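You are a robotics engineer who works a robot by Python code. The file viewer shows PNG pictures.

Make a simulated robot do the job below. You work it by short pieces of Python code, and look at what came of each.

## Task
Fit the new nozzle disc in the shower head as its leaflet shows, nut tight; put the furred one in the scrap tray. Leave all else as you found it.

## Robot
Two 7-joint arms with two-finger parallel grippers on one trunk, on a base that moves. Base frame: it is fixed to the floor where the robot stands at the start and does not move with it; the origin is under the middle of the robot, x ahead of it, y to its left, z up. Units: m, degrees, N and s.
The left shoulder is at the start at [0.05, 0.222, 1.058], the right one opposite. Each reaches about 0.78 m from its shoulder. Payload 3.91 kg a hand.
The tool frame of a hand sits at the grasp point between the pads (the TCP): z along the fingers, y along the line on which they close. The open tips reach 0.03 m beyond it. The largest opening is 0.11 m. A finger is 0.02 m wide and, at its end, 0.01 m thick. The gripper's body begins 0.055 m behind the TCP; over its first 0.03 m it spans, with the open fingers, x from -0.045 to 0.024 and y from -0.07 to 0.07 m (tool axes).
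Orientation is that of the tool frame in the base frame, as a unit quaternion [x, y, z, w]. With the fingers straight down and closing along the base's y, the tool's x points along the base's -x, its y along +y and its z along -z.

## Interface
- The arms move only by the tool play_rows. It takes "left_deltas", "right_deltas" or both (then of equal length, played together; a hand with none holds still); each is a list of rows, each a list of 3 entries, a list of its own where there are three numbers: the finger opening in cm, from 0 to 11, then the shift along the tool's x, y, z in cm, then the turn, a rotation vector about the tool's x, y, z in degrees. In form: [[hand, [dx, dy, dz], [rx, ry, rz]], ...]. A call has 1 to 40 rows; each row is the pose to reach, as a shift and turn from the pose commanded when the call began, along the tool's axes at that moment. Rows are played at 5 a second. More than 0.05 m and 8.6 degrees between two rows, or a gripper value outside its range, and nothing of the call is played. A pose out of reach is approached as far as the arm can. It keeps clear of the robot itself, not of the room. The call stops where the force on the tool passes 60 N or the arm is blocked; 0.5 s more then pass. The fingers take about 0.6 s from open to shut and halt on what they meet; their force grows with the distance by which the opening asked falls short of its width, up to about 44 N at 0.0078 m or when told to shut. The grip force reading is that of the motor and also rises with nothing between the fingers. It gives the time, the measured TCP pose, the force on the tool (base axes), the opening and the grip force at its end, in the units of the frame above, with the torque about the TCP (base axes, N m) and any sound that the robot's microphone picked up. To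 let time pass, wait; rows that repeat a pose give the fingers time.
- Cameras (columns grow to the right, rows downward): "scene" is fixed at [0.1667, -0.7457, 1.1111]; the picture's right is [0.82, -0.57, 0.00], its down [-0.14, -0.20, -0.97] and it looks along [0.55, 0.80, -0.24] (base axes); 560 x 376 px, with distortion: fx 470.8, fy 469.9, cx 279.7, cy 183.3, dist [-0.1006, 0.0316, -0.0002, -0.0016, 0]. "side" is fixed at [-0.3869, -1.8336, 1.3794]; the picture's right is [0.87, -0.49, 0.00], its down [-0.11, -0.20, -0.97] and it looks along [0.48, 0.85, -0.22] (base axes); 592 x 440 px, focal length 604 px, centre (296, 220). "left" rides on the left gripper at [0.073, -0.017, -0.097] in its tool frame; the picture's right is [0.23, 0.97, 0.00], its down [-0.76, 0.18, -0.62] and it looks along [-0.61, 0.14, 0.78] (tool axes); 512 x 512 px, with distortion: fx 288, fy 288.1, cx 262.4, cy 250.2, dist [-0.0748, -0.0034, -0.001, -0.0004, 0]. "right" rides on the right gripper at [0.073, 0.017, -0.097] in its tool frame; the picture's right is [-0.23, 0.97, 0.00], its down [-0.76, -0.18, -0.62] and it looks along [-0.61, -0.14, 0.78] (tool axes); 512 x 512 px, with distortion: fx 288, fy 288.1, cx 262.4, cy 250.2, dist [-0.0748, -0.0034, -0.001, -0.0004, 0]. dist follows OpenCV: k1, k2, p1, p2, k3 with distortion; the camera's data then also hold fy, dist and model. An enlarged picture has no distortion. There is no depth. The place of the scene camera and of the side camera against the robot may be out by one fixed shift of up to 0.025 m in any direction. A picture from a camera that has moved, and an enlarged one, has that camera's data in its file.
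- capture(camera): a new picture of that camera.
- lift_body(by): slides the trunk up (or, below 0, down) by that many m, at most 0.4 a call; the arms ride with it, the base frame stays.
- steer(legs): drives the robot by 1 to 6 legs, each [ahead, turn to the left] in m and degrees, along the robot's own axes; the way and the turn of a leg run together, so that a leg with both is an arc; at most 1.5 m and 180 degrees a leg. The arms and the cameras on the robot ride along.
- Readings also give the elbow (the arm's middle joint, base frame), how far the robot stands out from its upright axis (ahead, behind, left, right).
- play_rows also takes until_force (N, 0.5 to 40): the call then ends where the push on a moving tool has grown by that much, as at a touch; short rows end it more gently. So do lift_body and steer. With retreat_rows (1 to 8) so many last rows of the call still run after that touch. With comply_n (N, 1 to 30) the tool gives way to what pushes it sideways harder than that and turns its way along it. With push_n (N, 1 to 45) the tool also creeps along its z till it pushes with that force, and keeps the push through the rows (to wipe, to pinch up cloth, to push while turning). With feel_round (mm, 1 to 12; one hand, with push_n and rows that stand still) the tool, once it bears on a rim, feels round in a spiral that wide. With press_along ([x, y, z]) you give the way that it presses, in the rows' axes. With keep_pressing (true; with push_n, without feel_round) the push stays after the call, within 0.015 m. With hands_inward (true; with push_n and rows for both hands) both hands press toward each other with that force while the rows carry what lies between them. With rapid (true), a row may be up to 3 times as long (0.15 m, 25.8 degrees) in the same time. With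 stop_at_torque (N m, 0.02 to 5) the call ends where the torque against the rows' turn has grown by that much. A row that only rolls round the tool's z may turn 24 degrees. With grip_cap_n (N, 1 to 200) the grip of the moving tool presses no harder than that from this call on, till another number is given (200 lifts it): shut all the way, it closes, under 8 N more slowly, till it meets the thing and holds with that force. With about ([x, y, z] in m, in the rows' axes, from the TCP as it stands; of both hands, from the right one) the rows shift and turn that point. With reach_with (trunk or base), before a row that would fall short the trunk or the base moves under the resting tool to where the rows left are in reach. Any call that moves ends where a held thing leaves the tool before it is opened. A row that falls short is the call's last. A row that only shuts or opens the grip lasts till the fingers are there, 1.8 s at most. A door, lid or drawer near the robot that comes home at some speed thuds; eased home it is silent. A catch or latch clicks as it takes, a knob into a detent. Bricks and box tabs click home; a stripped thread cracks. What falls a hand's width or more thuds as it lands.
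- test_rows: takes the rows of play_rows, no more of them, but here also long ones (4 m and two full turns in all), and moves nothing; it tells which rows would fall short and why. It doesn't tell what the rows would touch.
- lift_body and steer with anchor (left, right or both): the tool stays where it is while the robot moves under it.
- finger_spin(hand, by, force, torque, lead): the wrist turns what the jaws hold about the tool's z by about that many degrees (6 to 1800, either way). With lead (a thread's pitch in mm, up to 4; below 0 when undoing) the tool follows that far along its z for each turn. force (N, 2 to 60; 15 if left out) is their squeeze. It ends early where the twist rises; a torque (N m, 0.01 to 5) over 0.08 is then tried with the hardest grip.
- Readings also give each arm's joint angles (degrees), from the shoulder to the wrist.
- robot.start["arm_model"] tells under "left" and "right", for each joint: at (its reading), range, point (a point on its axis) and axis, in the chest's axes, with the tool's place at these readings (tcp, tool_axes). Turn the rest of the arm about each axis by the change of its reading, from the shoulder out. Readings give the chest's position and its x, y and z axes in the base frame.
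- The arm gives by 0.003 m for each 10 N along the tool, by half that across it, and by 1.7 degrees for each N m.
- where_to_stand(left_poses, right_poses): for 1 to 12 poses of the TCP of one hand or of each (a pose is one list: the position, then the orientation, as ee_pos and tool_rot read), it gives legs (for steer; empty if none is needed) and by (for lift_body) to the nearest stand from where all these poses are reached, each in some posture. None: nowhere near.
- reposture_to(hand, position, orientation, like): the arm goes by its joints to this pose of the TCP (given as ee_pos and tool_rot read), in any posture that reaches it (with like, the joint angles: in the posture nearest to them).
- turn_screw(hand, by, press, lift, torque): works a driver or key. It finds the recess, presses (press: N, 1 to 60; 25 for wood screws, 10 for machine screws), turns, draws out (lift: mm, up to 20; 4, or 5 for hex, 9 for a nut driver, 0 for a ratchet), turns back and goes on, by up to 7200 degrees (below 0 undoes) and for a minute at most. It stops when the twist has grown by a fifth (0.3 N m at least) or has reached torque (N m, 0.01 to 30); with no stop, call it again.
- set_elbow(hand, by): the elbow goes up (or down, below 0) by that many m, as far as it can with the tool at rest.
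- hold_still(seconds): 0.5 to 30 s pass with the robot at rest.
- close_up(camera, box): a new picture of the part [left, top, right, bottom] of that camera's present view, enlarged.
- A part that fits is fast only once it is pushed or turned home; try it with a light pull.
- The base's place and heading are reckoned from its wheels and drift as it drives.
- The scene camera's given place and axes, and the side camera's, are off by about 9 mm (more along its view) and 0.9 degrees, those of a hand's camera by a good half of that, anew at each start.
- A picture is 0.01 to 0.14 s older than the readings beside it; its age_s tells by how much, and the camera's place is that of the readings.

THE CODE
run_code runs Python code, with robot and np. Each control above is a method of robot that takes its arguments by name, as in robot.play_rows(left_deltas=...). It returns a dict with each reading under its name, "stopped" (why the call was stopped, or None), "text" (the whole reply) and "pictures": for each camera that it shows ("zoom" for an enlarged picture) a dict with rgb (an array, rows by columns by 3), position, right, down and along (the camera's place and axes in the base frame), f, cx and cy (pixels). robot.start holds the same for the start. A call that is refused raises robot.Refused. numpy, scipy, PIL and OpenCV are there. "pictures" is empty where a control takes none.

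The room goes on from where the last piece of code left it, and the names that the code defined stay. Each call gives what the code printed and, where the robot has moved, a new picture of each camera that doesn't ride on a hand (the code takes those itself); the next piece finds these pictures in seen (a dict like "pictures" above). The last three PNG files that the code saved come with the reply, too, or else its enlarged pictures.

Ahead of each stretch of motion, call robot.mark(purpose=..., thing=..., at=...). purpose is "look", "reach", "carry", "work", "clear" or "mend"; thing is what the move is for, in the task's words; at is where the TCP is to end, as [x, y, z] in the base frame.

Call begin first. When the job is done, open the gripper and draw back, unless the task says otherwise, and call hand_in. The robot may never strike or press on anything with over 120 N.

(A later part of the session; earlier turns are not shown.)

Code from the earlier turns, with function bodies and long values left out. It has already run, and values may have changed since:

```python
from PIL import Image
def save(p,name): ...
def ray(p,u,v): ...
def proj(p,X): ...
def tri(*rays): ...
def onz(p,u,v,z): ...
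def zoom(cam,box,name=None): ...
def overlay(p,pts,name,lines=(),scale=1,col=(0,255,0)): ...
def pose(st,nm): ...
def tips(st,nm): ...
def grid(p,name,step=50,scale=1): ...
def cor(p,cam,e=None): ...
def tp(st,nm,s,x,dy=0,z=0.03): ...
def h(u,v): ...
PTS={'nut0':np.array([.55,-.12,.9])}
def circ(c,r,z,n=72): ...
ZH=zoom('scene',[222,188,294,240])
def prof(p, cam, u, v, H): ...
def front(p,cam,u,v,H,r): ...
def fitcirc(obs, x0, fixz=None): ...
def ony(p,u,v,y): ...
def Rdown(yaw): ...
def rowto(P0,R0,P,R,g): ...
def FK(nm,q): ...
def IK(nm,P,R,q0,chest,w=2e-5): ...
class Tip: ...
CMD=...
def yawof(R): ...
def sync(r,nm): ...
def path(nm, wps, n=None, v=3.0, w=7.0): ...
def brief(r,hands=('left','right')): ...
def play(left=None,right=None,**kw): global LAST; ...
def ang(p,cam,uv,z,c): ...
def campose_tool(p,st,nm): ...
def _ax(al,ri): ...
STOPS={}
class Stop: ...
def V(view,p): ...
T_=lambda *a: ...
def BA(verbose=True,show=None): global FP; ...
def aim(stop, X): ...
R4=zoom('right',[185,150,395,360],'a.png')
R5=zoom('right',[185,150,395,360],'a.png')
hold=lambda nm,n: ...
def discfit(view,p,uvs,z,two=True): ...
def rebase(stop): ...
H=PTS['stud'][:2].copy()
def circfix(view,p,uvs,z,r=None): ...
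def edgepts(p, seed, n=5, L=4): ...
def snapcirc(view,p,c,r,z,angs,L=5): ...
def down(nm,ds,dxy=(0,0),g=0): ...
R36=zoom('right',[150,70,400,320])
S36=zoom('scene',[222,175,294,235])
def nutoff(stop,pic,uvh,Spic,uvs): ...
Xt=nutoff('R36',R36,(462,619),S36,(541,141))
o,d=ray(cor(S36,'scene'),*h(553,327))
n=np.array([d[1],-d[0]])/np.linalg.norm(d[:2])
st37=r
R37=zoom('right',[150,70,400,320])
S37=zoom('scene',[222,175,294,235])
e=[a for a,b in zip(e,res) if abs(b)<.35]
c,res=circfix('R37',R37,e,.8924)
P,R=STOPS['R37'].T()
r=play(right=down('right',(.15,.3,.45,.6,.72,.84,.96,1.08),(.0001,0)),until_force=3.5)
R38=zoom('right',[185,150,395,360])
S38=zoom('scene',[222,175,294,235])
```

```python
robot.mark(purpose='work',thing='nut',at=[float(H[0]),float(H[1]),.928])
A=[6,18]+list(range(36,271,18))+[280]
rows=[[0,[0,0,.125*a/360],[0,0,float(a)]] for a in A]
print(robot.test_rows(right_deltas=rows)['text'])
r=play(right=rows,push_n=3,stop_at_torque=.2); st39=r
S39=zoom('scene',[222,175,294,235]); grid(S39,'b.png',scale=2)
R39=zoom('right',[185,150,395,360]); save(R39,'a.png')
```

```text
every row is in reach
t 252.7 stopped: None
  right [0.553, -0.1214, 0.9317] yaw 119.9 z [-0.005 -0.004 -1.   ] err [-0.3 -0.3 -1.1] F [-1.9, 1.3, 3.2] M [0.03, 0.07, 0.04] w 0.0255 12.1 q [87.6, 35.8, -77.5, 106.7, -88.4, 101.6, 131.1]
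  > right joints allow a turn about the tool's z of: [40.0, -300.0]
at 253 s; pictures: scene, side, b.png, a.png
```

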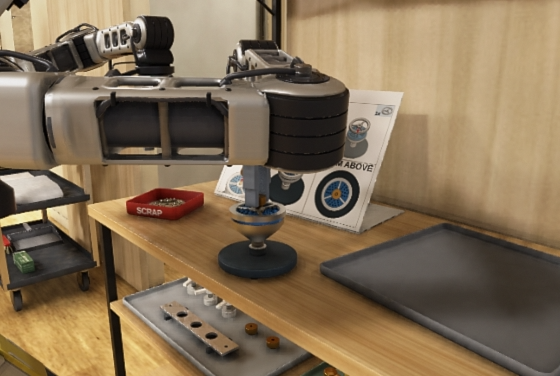

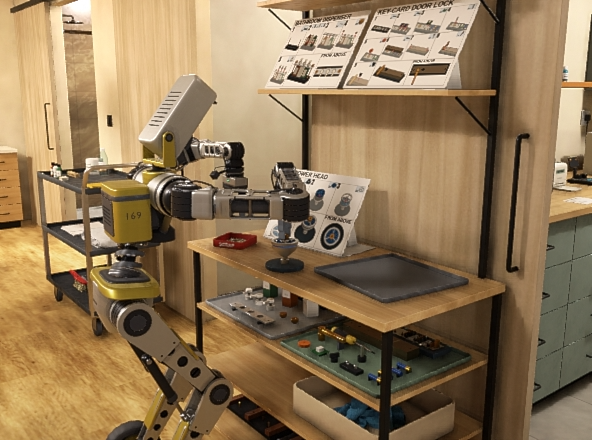

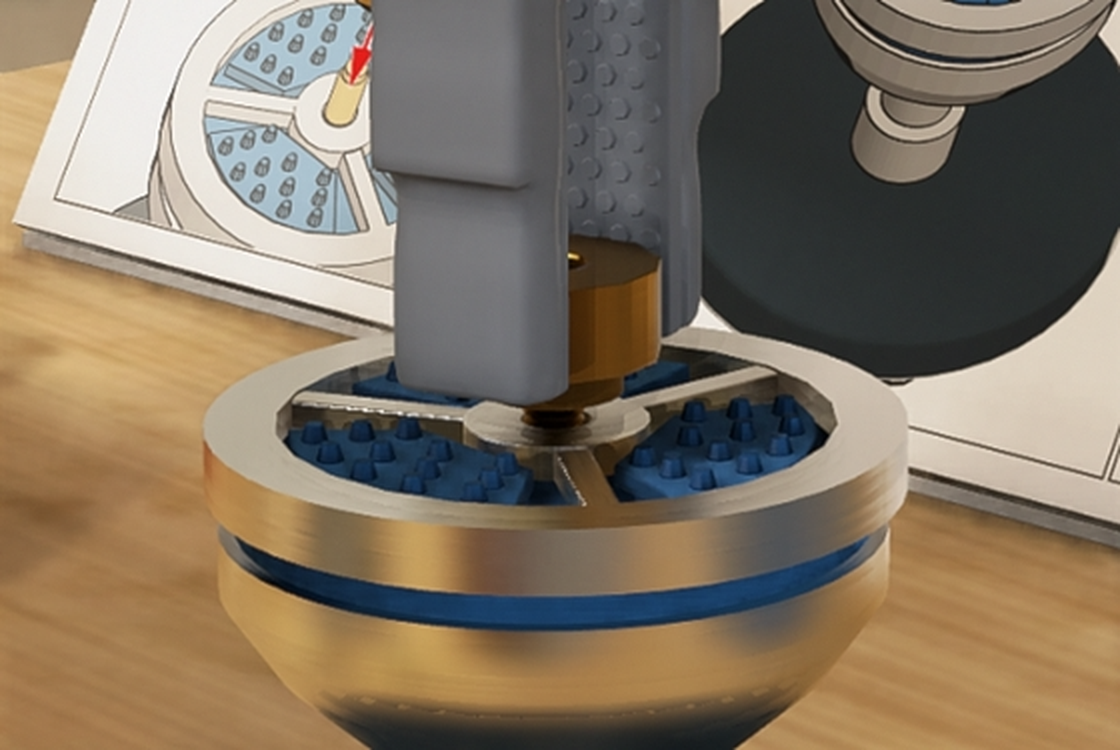

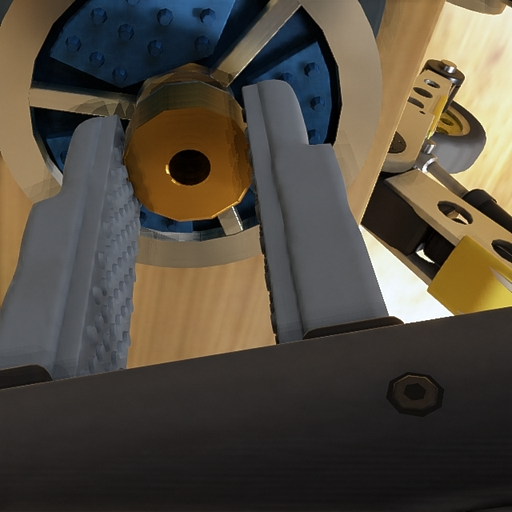

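```python
r=robot.finger_spin(hand='right',by=1330,force=15,lead=1.25); brief(r,['right']); sync(r,'right'); st40=r
S40=zoom('scene',[222,175,294,235]); grid(S40,'b.png',scale=2)
R40=zoom('right',[185,150,395,360]); save(R40,'a.png'); zoom('scene',[212,225,304,285],'c.png')
```

```text
t 318.3 stopped: None
  right [0.552, -0.1204, 0.928] yaw 98.4 z [-0.008  0.009 -1.   ] err [-1.   1.  -3.7] F [-0.2, -0.8, -0.3] M [0.03, 0.02, 0.01] w 0.0408 0.1 q [78.6, 34.1, -67.2, 107.0, -93.9, 107.9, 152.1]
  > left_mean force: [0.24, 0.06, 0.02]
  > right_mean force: [0.26, 0.12, 0.03]
  > fingers rolled: 1100.0
  > strokes: 7
at 318 s; pictures: scene, side, b.png, a.png, c.png
```

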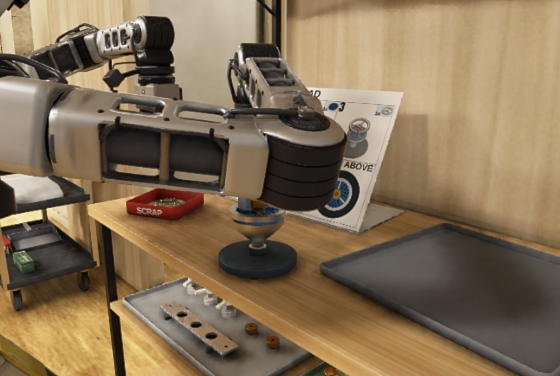

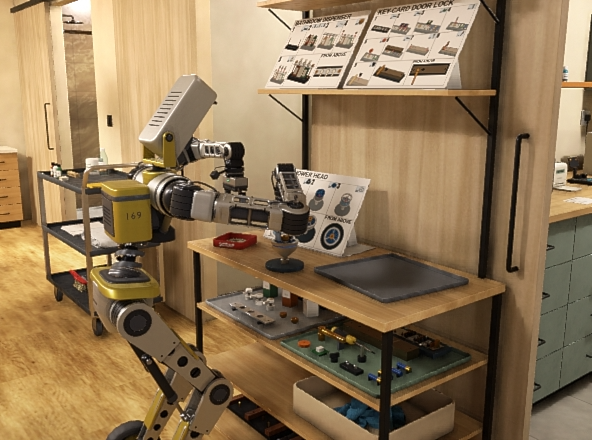

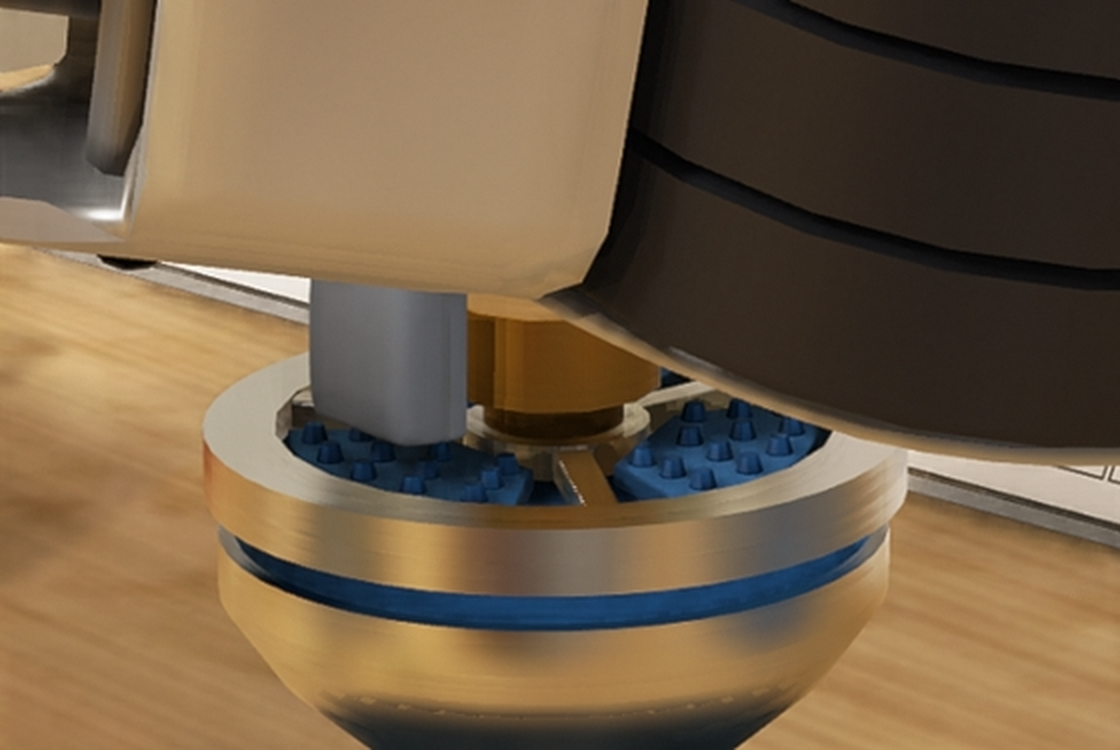

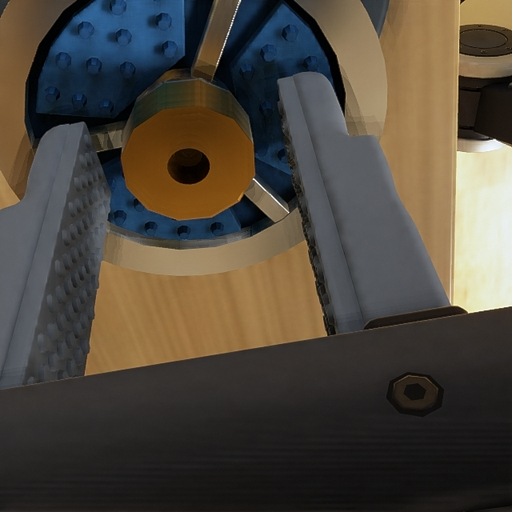

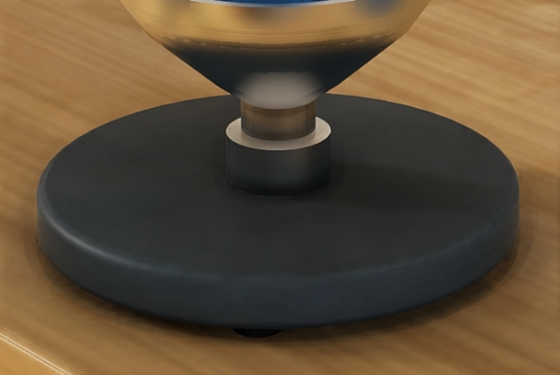

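```python
CMD['right'][2]=4.0
A=[8,24,45,67,89,111,133,155,177,195,206,210]
r=play(right=[[4.0,[0,0,0],[0,0,-float(a)]] for a in A]); st41=r
R41=zoom('right',[185,150,395,360]); grid(R41,'a.png',scale=2); Stop('R41',st41,'right',R41)
```

```text
t 321.1 stopped: None
  right [0.5518, -0.1203, 0.928] yaw -51.3 z [-0.013  0.006 -1.   ] err [-0.2  0.1  0. ] F [-0.1, 1.0, -0.3] M [0.01, 0.0, -0.01] w 0.0408 0.1 q [85.7, 35.9, -76.0, 106.8, -89.3, 101.8, -58.0]
  > right joints allow a turn about the tool's z of: [230.0, -110.0]
R41 cam-vs-tcp [ 0.8  1.8 -1.6] [ 0.08 -0.02  0.09]
at 321 s; pictures: scene, side, a.png
```

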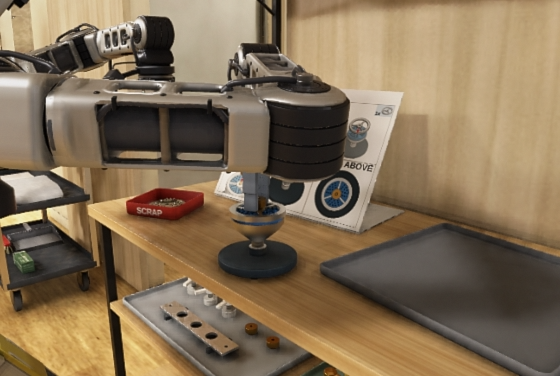

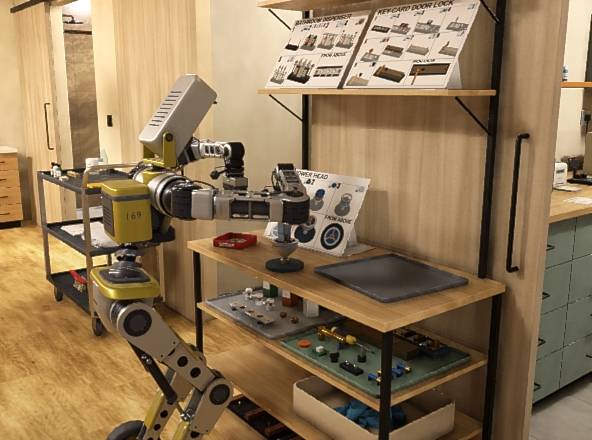

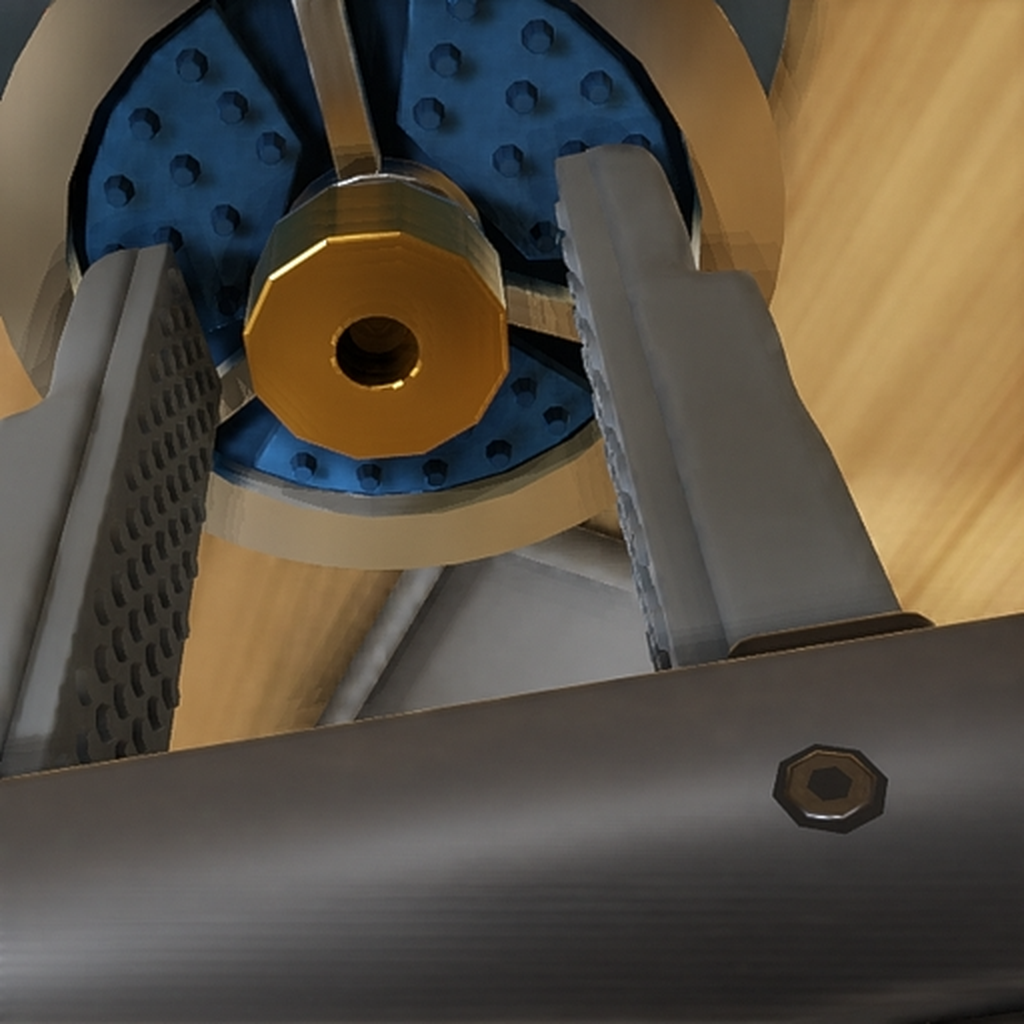

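```python
X=onz(V('R41',R41),*h(377,350),.9096); print(X,STOPS['R41'].tool(X)*1000)
rebase('R41')
P0,R0_,_=CMD['right']; y0=yawof(R0_)
tgt=np.array([X[0],X[1],.9272])
r=play(right=[rowto(P0,R0_,tgt,Rdown(y0),3.3)]+[rowto(P0,R0_,tgt,Rdown(y0),0)]*2,grip_cap_n=40); st42=r
R42=zoom('right',[185,150,395,360]); save(R42,'c.png')
A=[4,10,17,24,31,38,45]+list(range(50,179,4))
r=play(right=[[0,[0,0,.125*a/360],[0,0,float(a)]] for a in A],stop_at_torque=.25); st43=r
S43=zoom('scene',[222,175,294,235]); grid(S43,'b.png',scale=2)
R43=zoom('right',[185,150,395,360]); save(R43,'a.png')
```

```text
[ 0.5522 -0.1207  0.9096] [-1.0433 -0.4558 17.8308]
t 321.7 stopped: None
  right [0.5513, -0.1214, 0.9285] yaw -51.2 z [ 0.002 -0.001 -1.   ] err [-0.9 -0.7  1.3] F [0.2, 3.3, 0.6] M [0.05, 0.09, 0.09] w 0.0265 44.0 q [85.8, 35.9, -76.3, 107.5, -90.0, 101.8, -57.6]
  > left_mean force: [0.19, 0.18, 0.02]
  > right_mean force: [-0.32, 2.5, -0.23]
  > right joints allow a turn about the tool's z of: [230.0, -110.0]
t 325.8 stopped: stopped in row 15 (right hand): the torque grew by the amount asked; the commanded pose is now the measured one
  right [0.5522, -0.1204, 0.9272] yaw -126.2 z [ 0.008  0.006 -1.   ] err [0.  0.3 0.6] F [-0.2, 0.8, 0.4] M [0.01, 0.0, -0.08] w 0.0261 44.3 q [86.1, 36.2, -76.7, 107.6, -90.0, 101.0, 17.0]
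  > right joints allow a turn about the tool's z of: [150.0, -180.0]
  > stopped in row 15 (right hand): the torque grew by the amount asked; the commanded pose is now the measured one
at 326 s; pictures: scene, side, c.png, b.png, a.png
```

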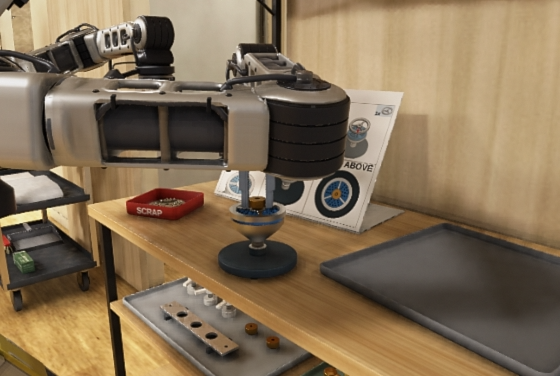

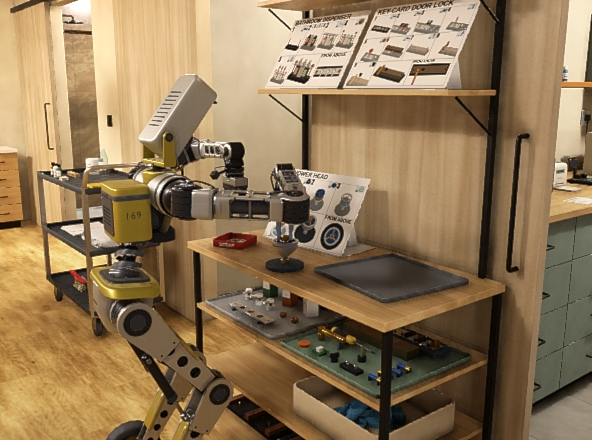

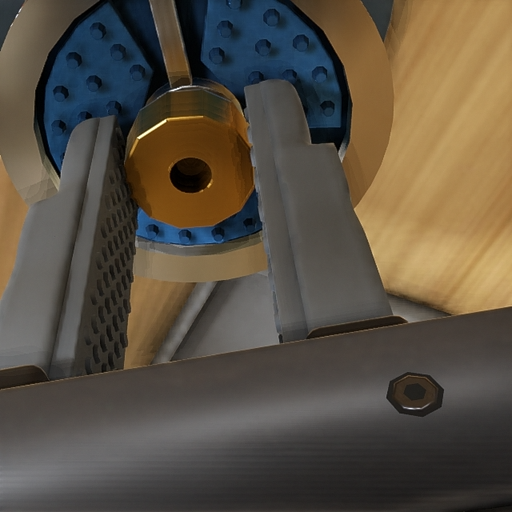

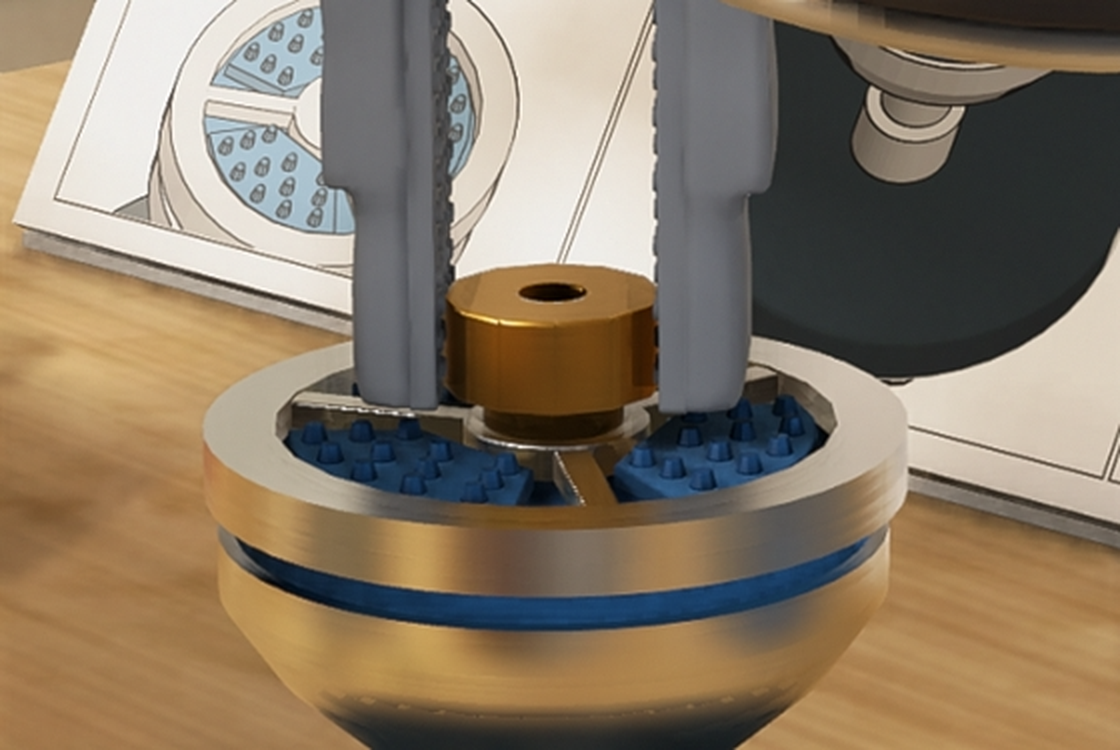

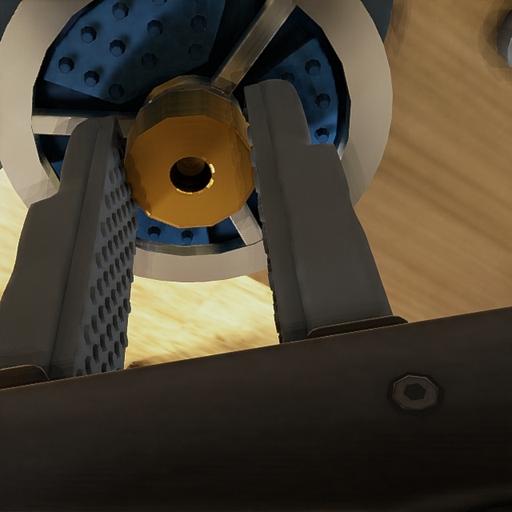

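```python
print(st43['text'])
R43b=zoom('right',[222,172,302,252]); grid(R43b,'a.png',scale=2); Stop('R43',st43,'right',R43b)
ZHb=zoom('scene',[222,188,294,240])
a=np.asarray(ZH['rgb'])[40:200,180:380]; b=np.asarray(ZHb['rgb'])[40:200,180:380]
Image.fromarray(np.hstack([a,b]).astype(np.uint8)).resize((1200,480),Image.LANCZOS).save('b.png')
c=[np.asarray(p['rgb'])[60:240,110:270] for p in(R4,R5,R42,R43)]
Image.fromarray(np.hstack(c).astype(np.uint8)).resize((1280,360),Image.LANCZOS).save('c.png')
```

```text
time_s: 325.8
left_ee_pos: [0.4797, 0.1094, 0.9824]
left_tool_rot: [0.003, 1.0, 0.0, 0.0]
left_ft_force: [-0.4, -0.5, 0.0]
left_moment: [0.01, 0.03, 0.0]
left_grip_width: 0.1099
left_grasp_force: 0.1
left_joint angles: [108.7, 38.4, -89.8, 120.3, -71.5, 92.7, -97.9]
left_elbow: [0.4221, 0.3888, 1.1506]
right_ee_pos: [0.5522, -0.1204, 0.9272]
right_tool_rot: [0.892, 0.453, 0.005, -0.001]
right_ft_force: [-0.2, 0.8, 0.4]
right_moment: [0.01, 0.0, -0.08]
right_grip_width: 0.0261
right_grasp_force: 44.3
right_joint angles: [86.1, 36.2, -76.7, 107.6, -90.0, 101.0, 17.0]
right_elbow: [0.4431, -0.3852, 1.0568]
right joints allow a turn about the tool's z of: [150.0, -180.0]
trunk travel left (down, up): [-0.314, 0.168]
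robot x, y, heading: [0.1405, 0.0018, -0.3]
stands out: [0.495, 0.293, 0.449, 0.446]
chest position: [0.1394, -0.0001, 1.0726]
chest axes: [[1.0, 0.0003, 0.0], [-0.0003, 1.0, 0.0], [0.0, 0.0, 1.0]]
stopped in row 15 (right hand): the torque grew by the amount asked; the commanded pose is now the measured one
R43 cam-vs-tcp [ 1.5  0.5 -0.5] [-0.01 -0.11  0.16]
at 326 s; pictures: a.png, b.png, c.png
```

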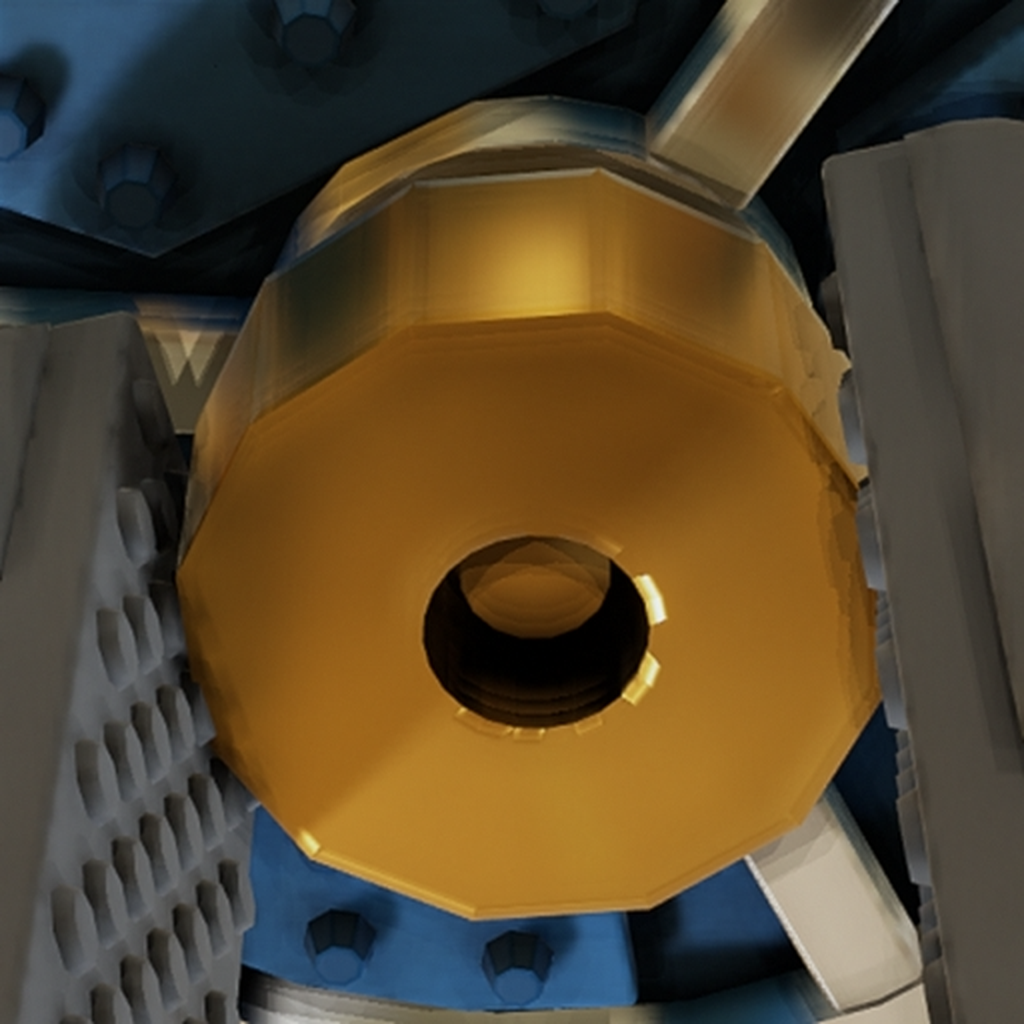

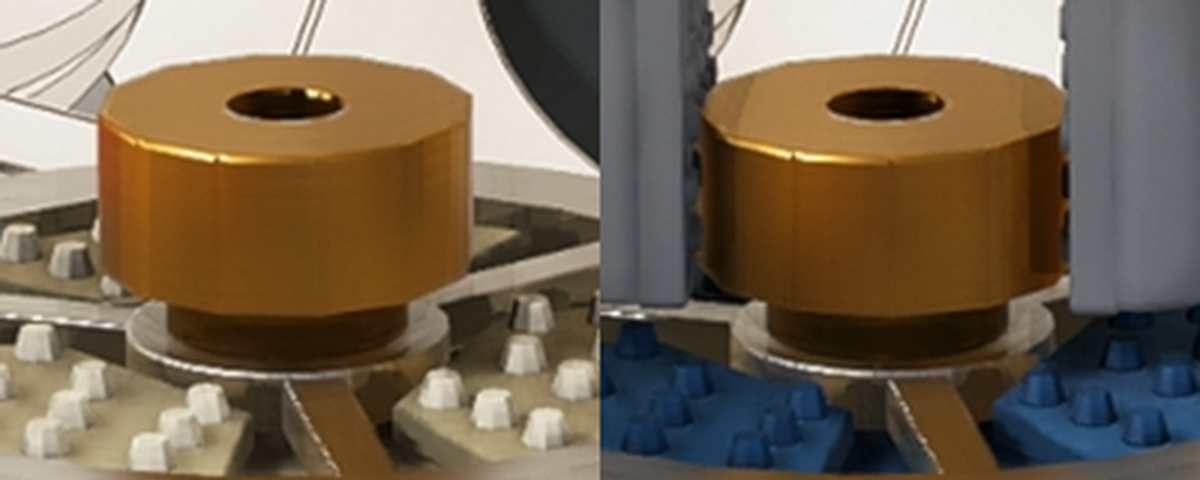

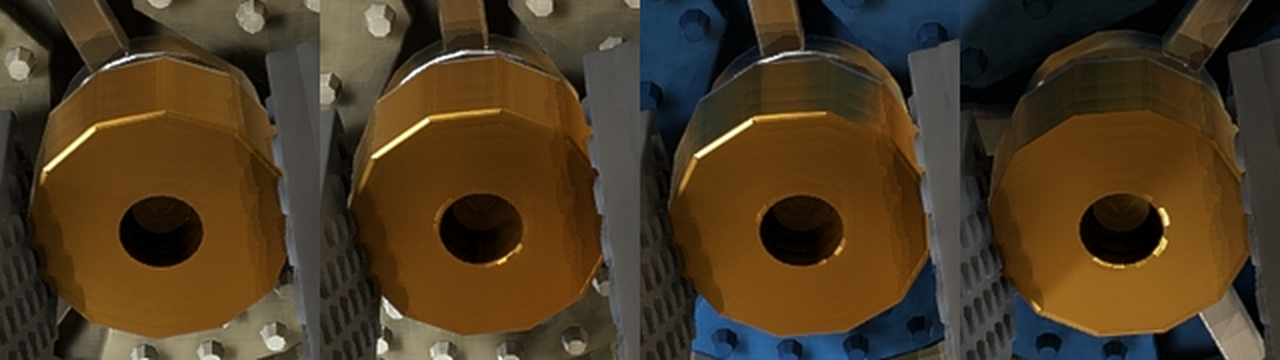

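```python
r=play(right=[[0,[0,0,0],[0,0,float(a)]] for a in np.arange(1.25,14,1.25)],stop_at_torque=.42); st44=r
ZHc=zoom('scene',[222,188,294,240])
a=np.asarray(ZHb['rgb'])[40:230,130:430]; b=np.asarray(ZHc['rgb'])[40:230,130:430]
Image.fromarray(np.hstack([a,b]).astype(np.uint8)).resize((1200,380),Image.LANCZOS).save('b.png')
zoom('scene',[212,225,304,285],'c.png'); zoom('right',[185,150,395,360],'a.png')
```

```text
t 328.3 stopped: stopped in row 6 (right hand): the torque grew by the amount asked; the commanded pose is now the measured one
  right [0.5523, -0.1205, 0.9272] yaw -131.3 z [ 0.011  0.005 -1.   ] err [ 0.1 -0.1  0. ] F [-0.9, 1.6, 0.9] M [-0.07, -0.07, -0.1] w 0.0261 44.5 q [86.0, 36.2, -76.6, 107.6, -90.1, 101.1, 22.4]
  > right joints allow a turn about the tool's z of: [150.0, -190.0]
  > stopped in row 6 (right hand): the torque grew by the amount asked; the commanded pose is now the measured one
at 328 s; pictures: scene, side, b.png, c.png, a.png
```

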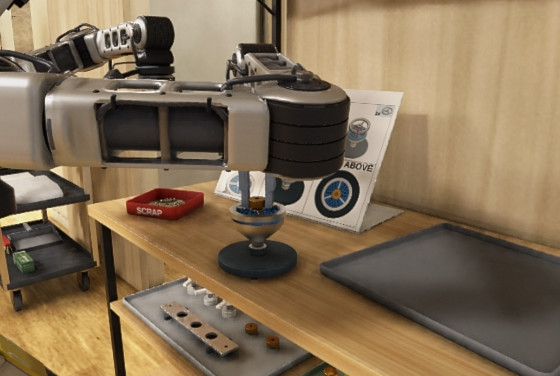

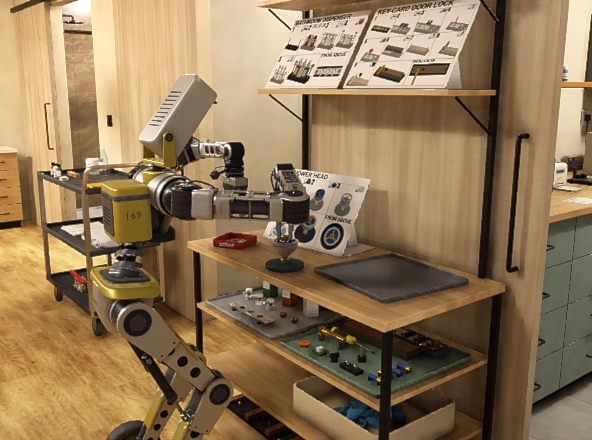

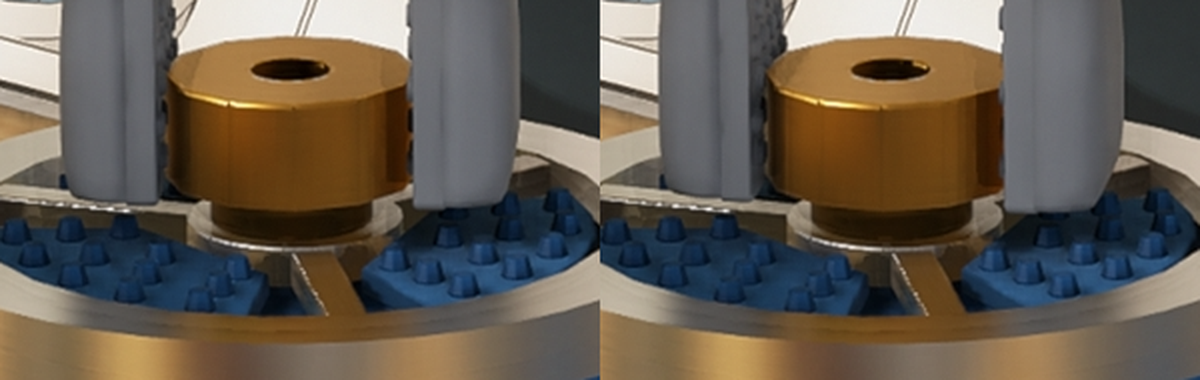

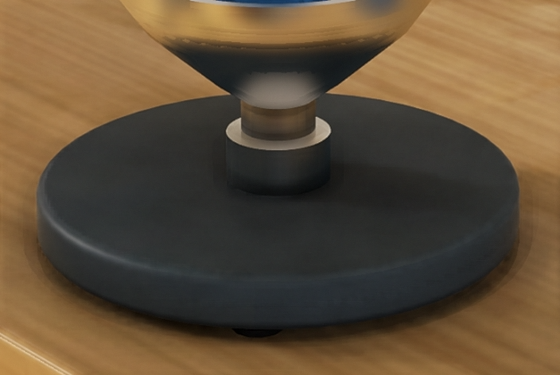

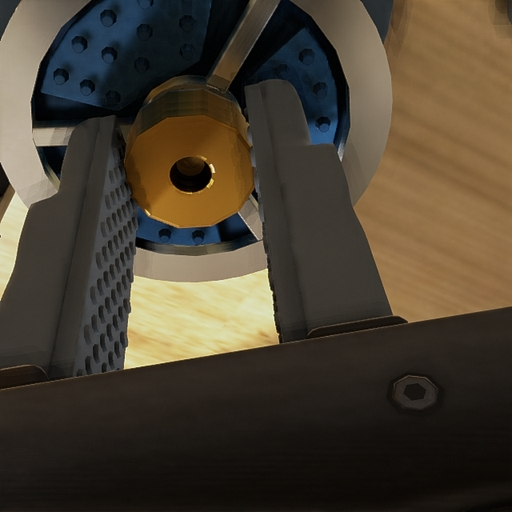

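```python
P0=CMD['right'][0].copy(); Rr=CMD['right'][1]
Pw=np.array([.50,-.20,1.02])
robot.mark(purpose='clear',thing='nut',at=Pw.tolist())
rr=[[3.6,[0,0,0],[0,0,0]],[4.6,[0,0,0],[0,0,0]]]; CMD['right'][2]=4.6
rr+=path('right',[(P0+[0,0,.025],Rr,5.5),([.54,-.138,.99],Rr,8),(Pw,Rr,11)])
r=play(right=rr); st45=r
F1=zoom('scene',[205,180,310,285],'a.png')
F2=zoom('scene',[115,175,205,230],'b.png')
Lf=robot.capture(camera='left')['pictures']['left']; Rf=robot.capture(camera='right')['pictures']['right']
Image.fromarray(np.hstack([Lf['rgb'],Rf['rgb']]).astype(np.uint8)).save('c.png')
```

```text
t 331.2 stopped: None
  right [0.5012, -0.2011, 1.0184] yaw -131.3 z [ 0.01   0.002 -1.   ] err [ 1.2 -1.1 -1.6] F [0.5, 1.0, 0.0] M [-0.04, -0.01, 0.01] w 0.1101 0.1 q [103.6, 53.1, -78.4, 117.2, -72.3, 105.5, 18.8]
  > right joints allow a turn about the tool's z of: [160.0, -190.0]
at 331 s; pictures: scene, side, a.png, b.png, c.png
```

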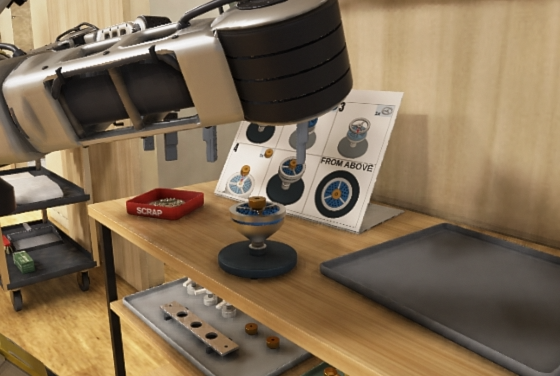

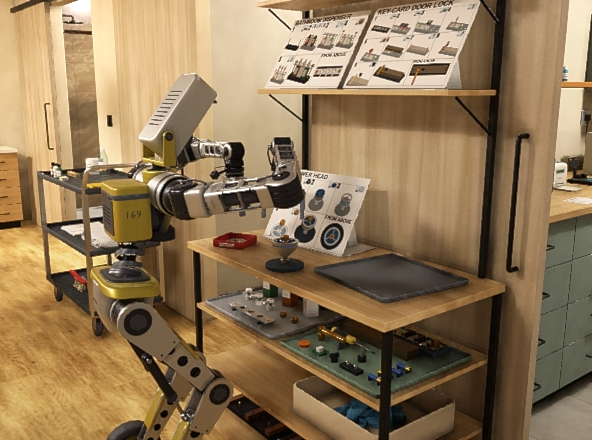

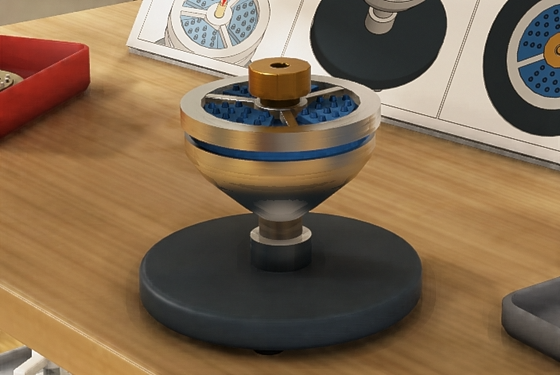

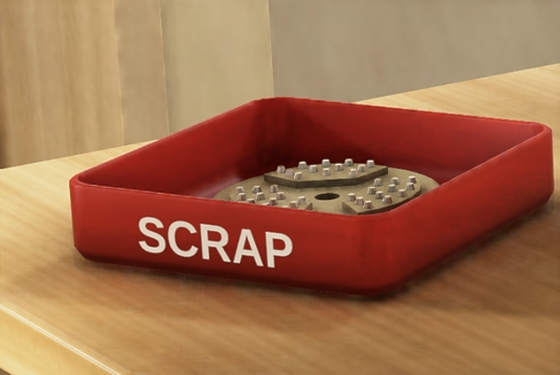

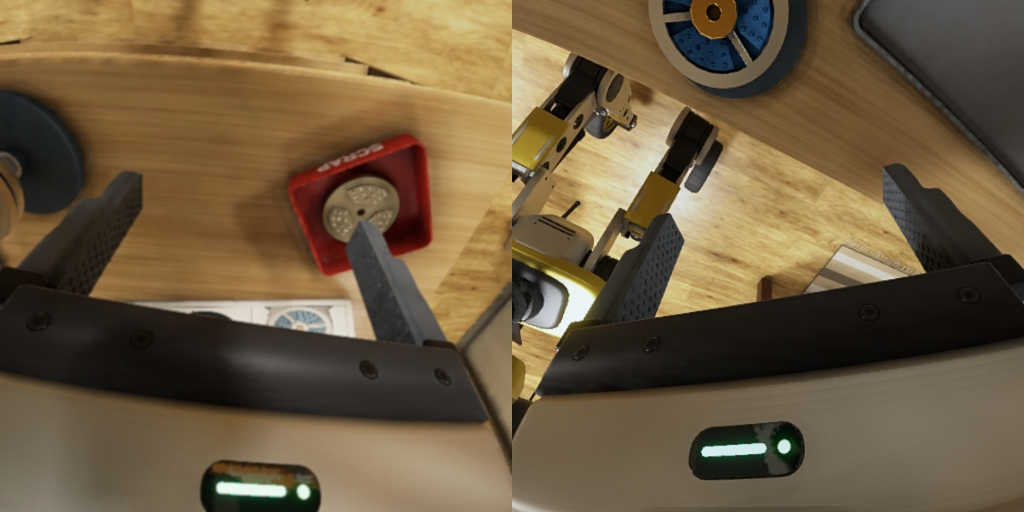

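Request:
hand_in()

```text
Handed in.
```

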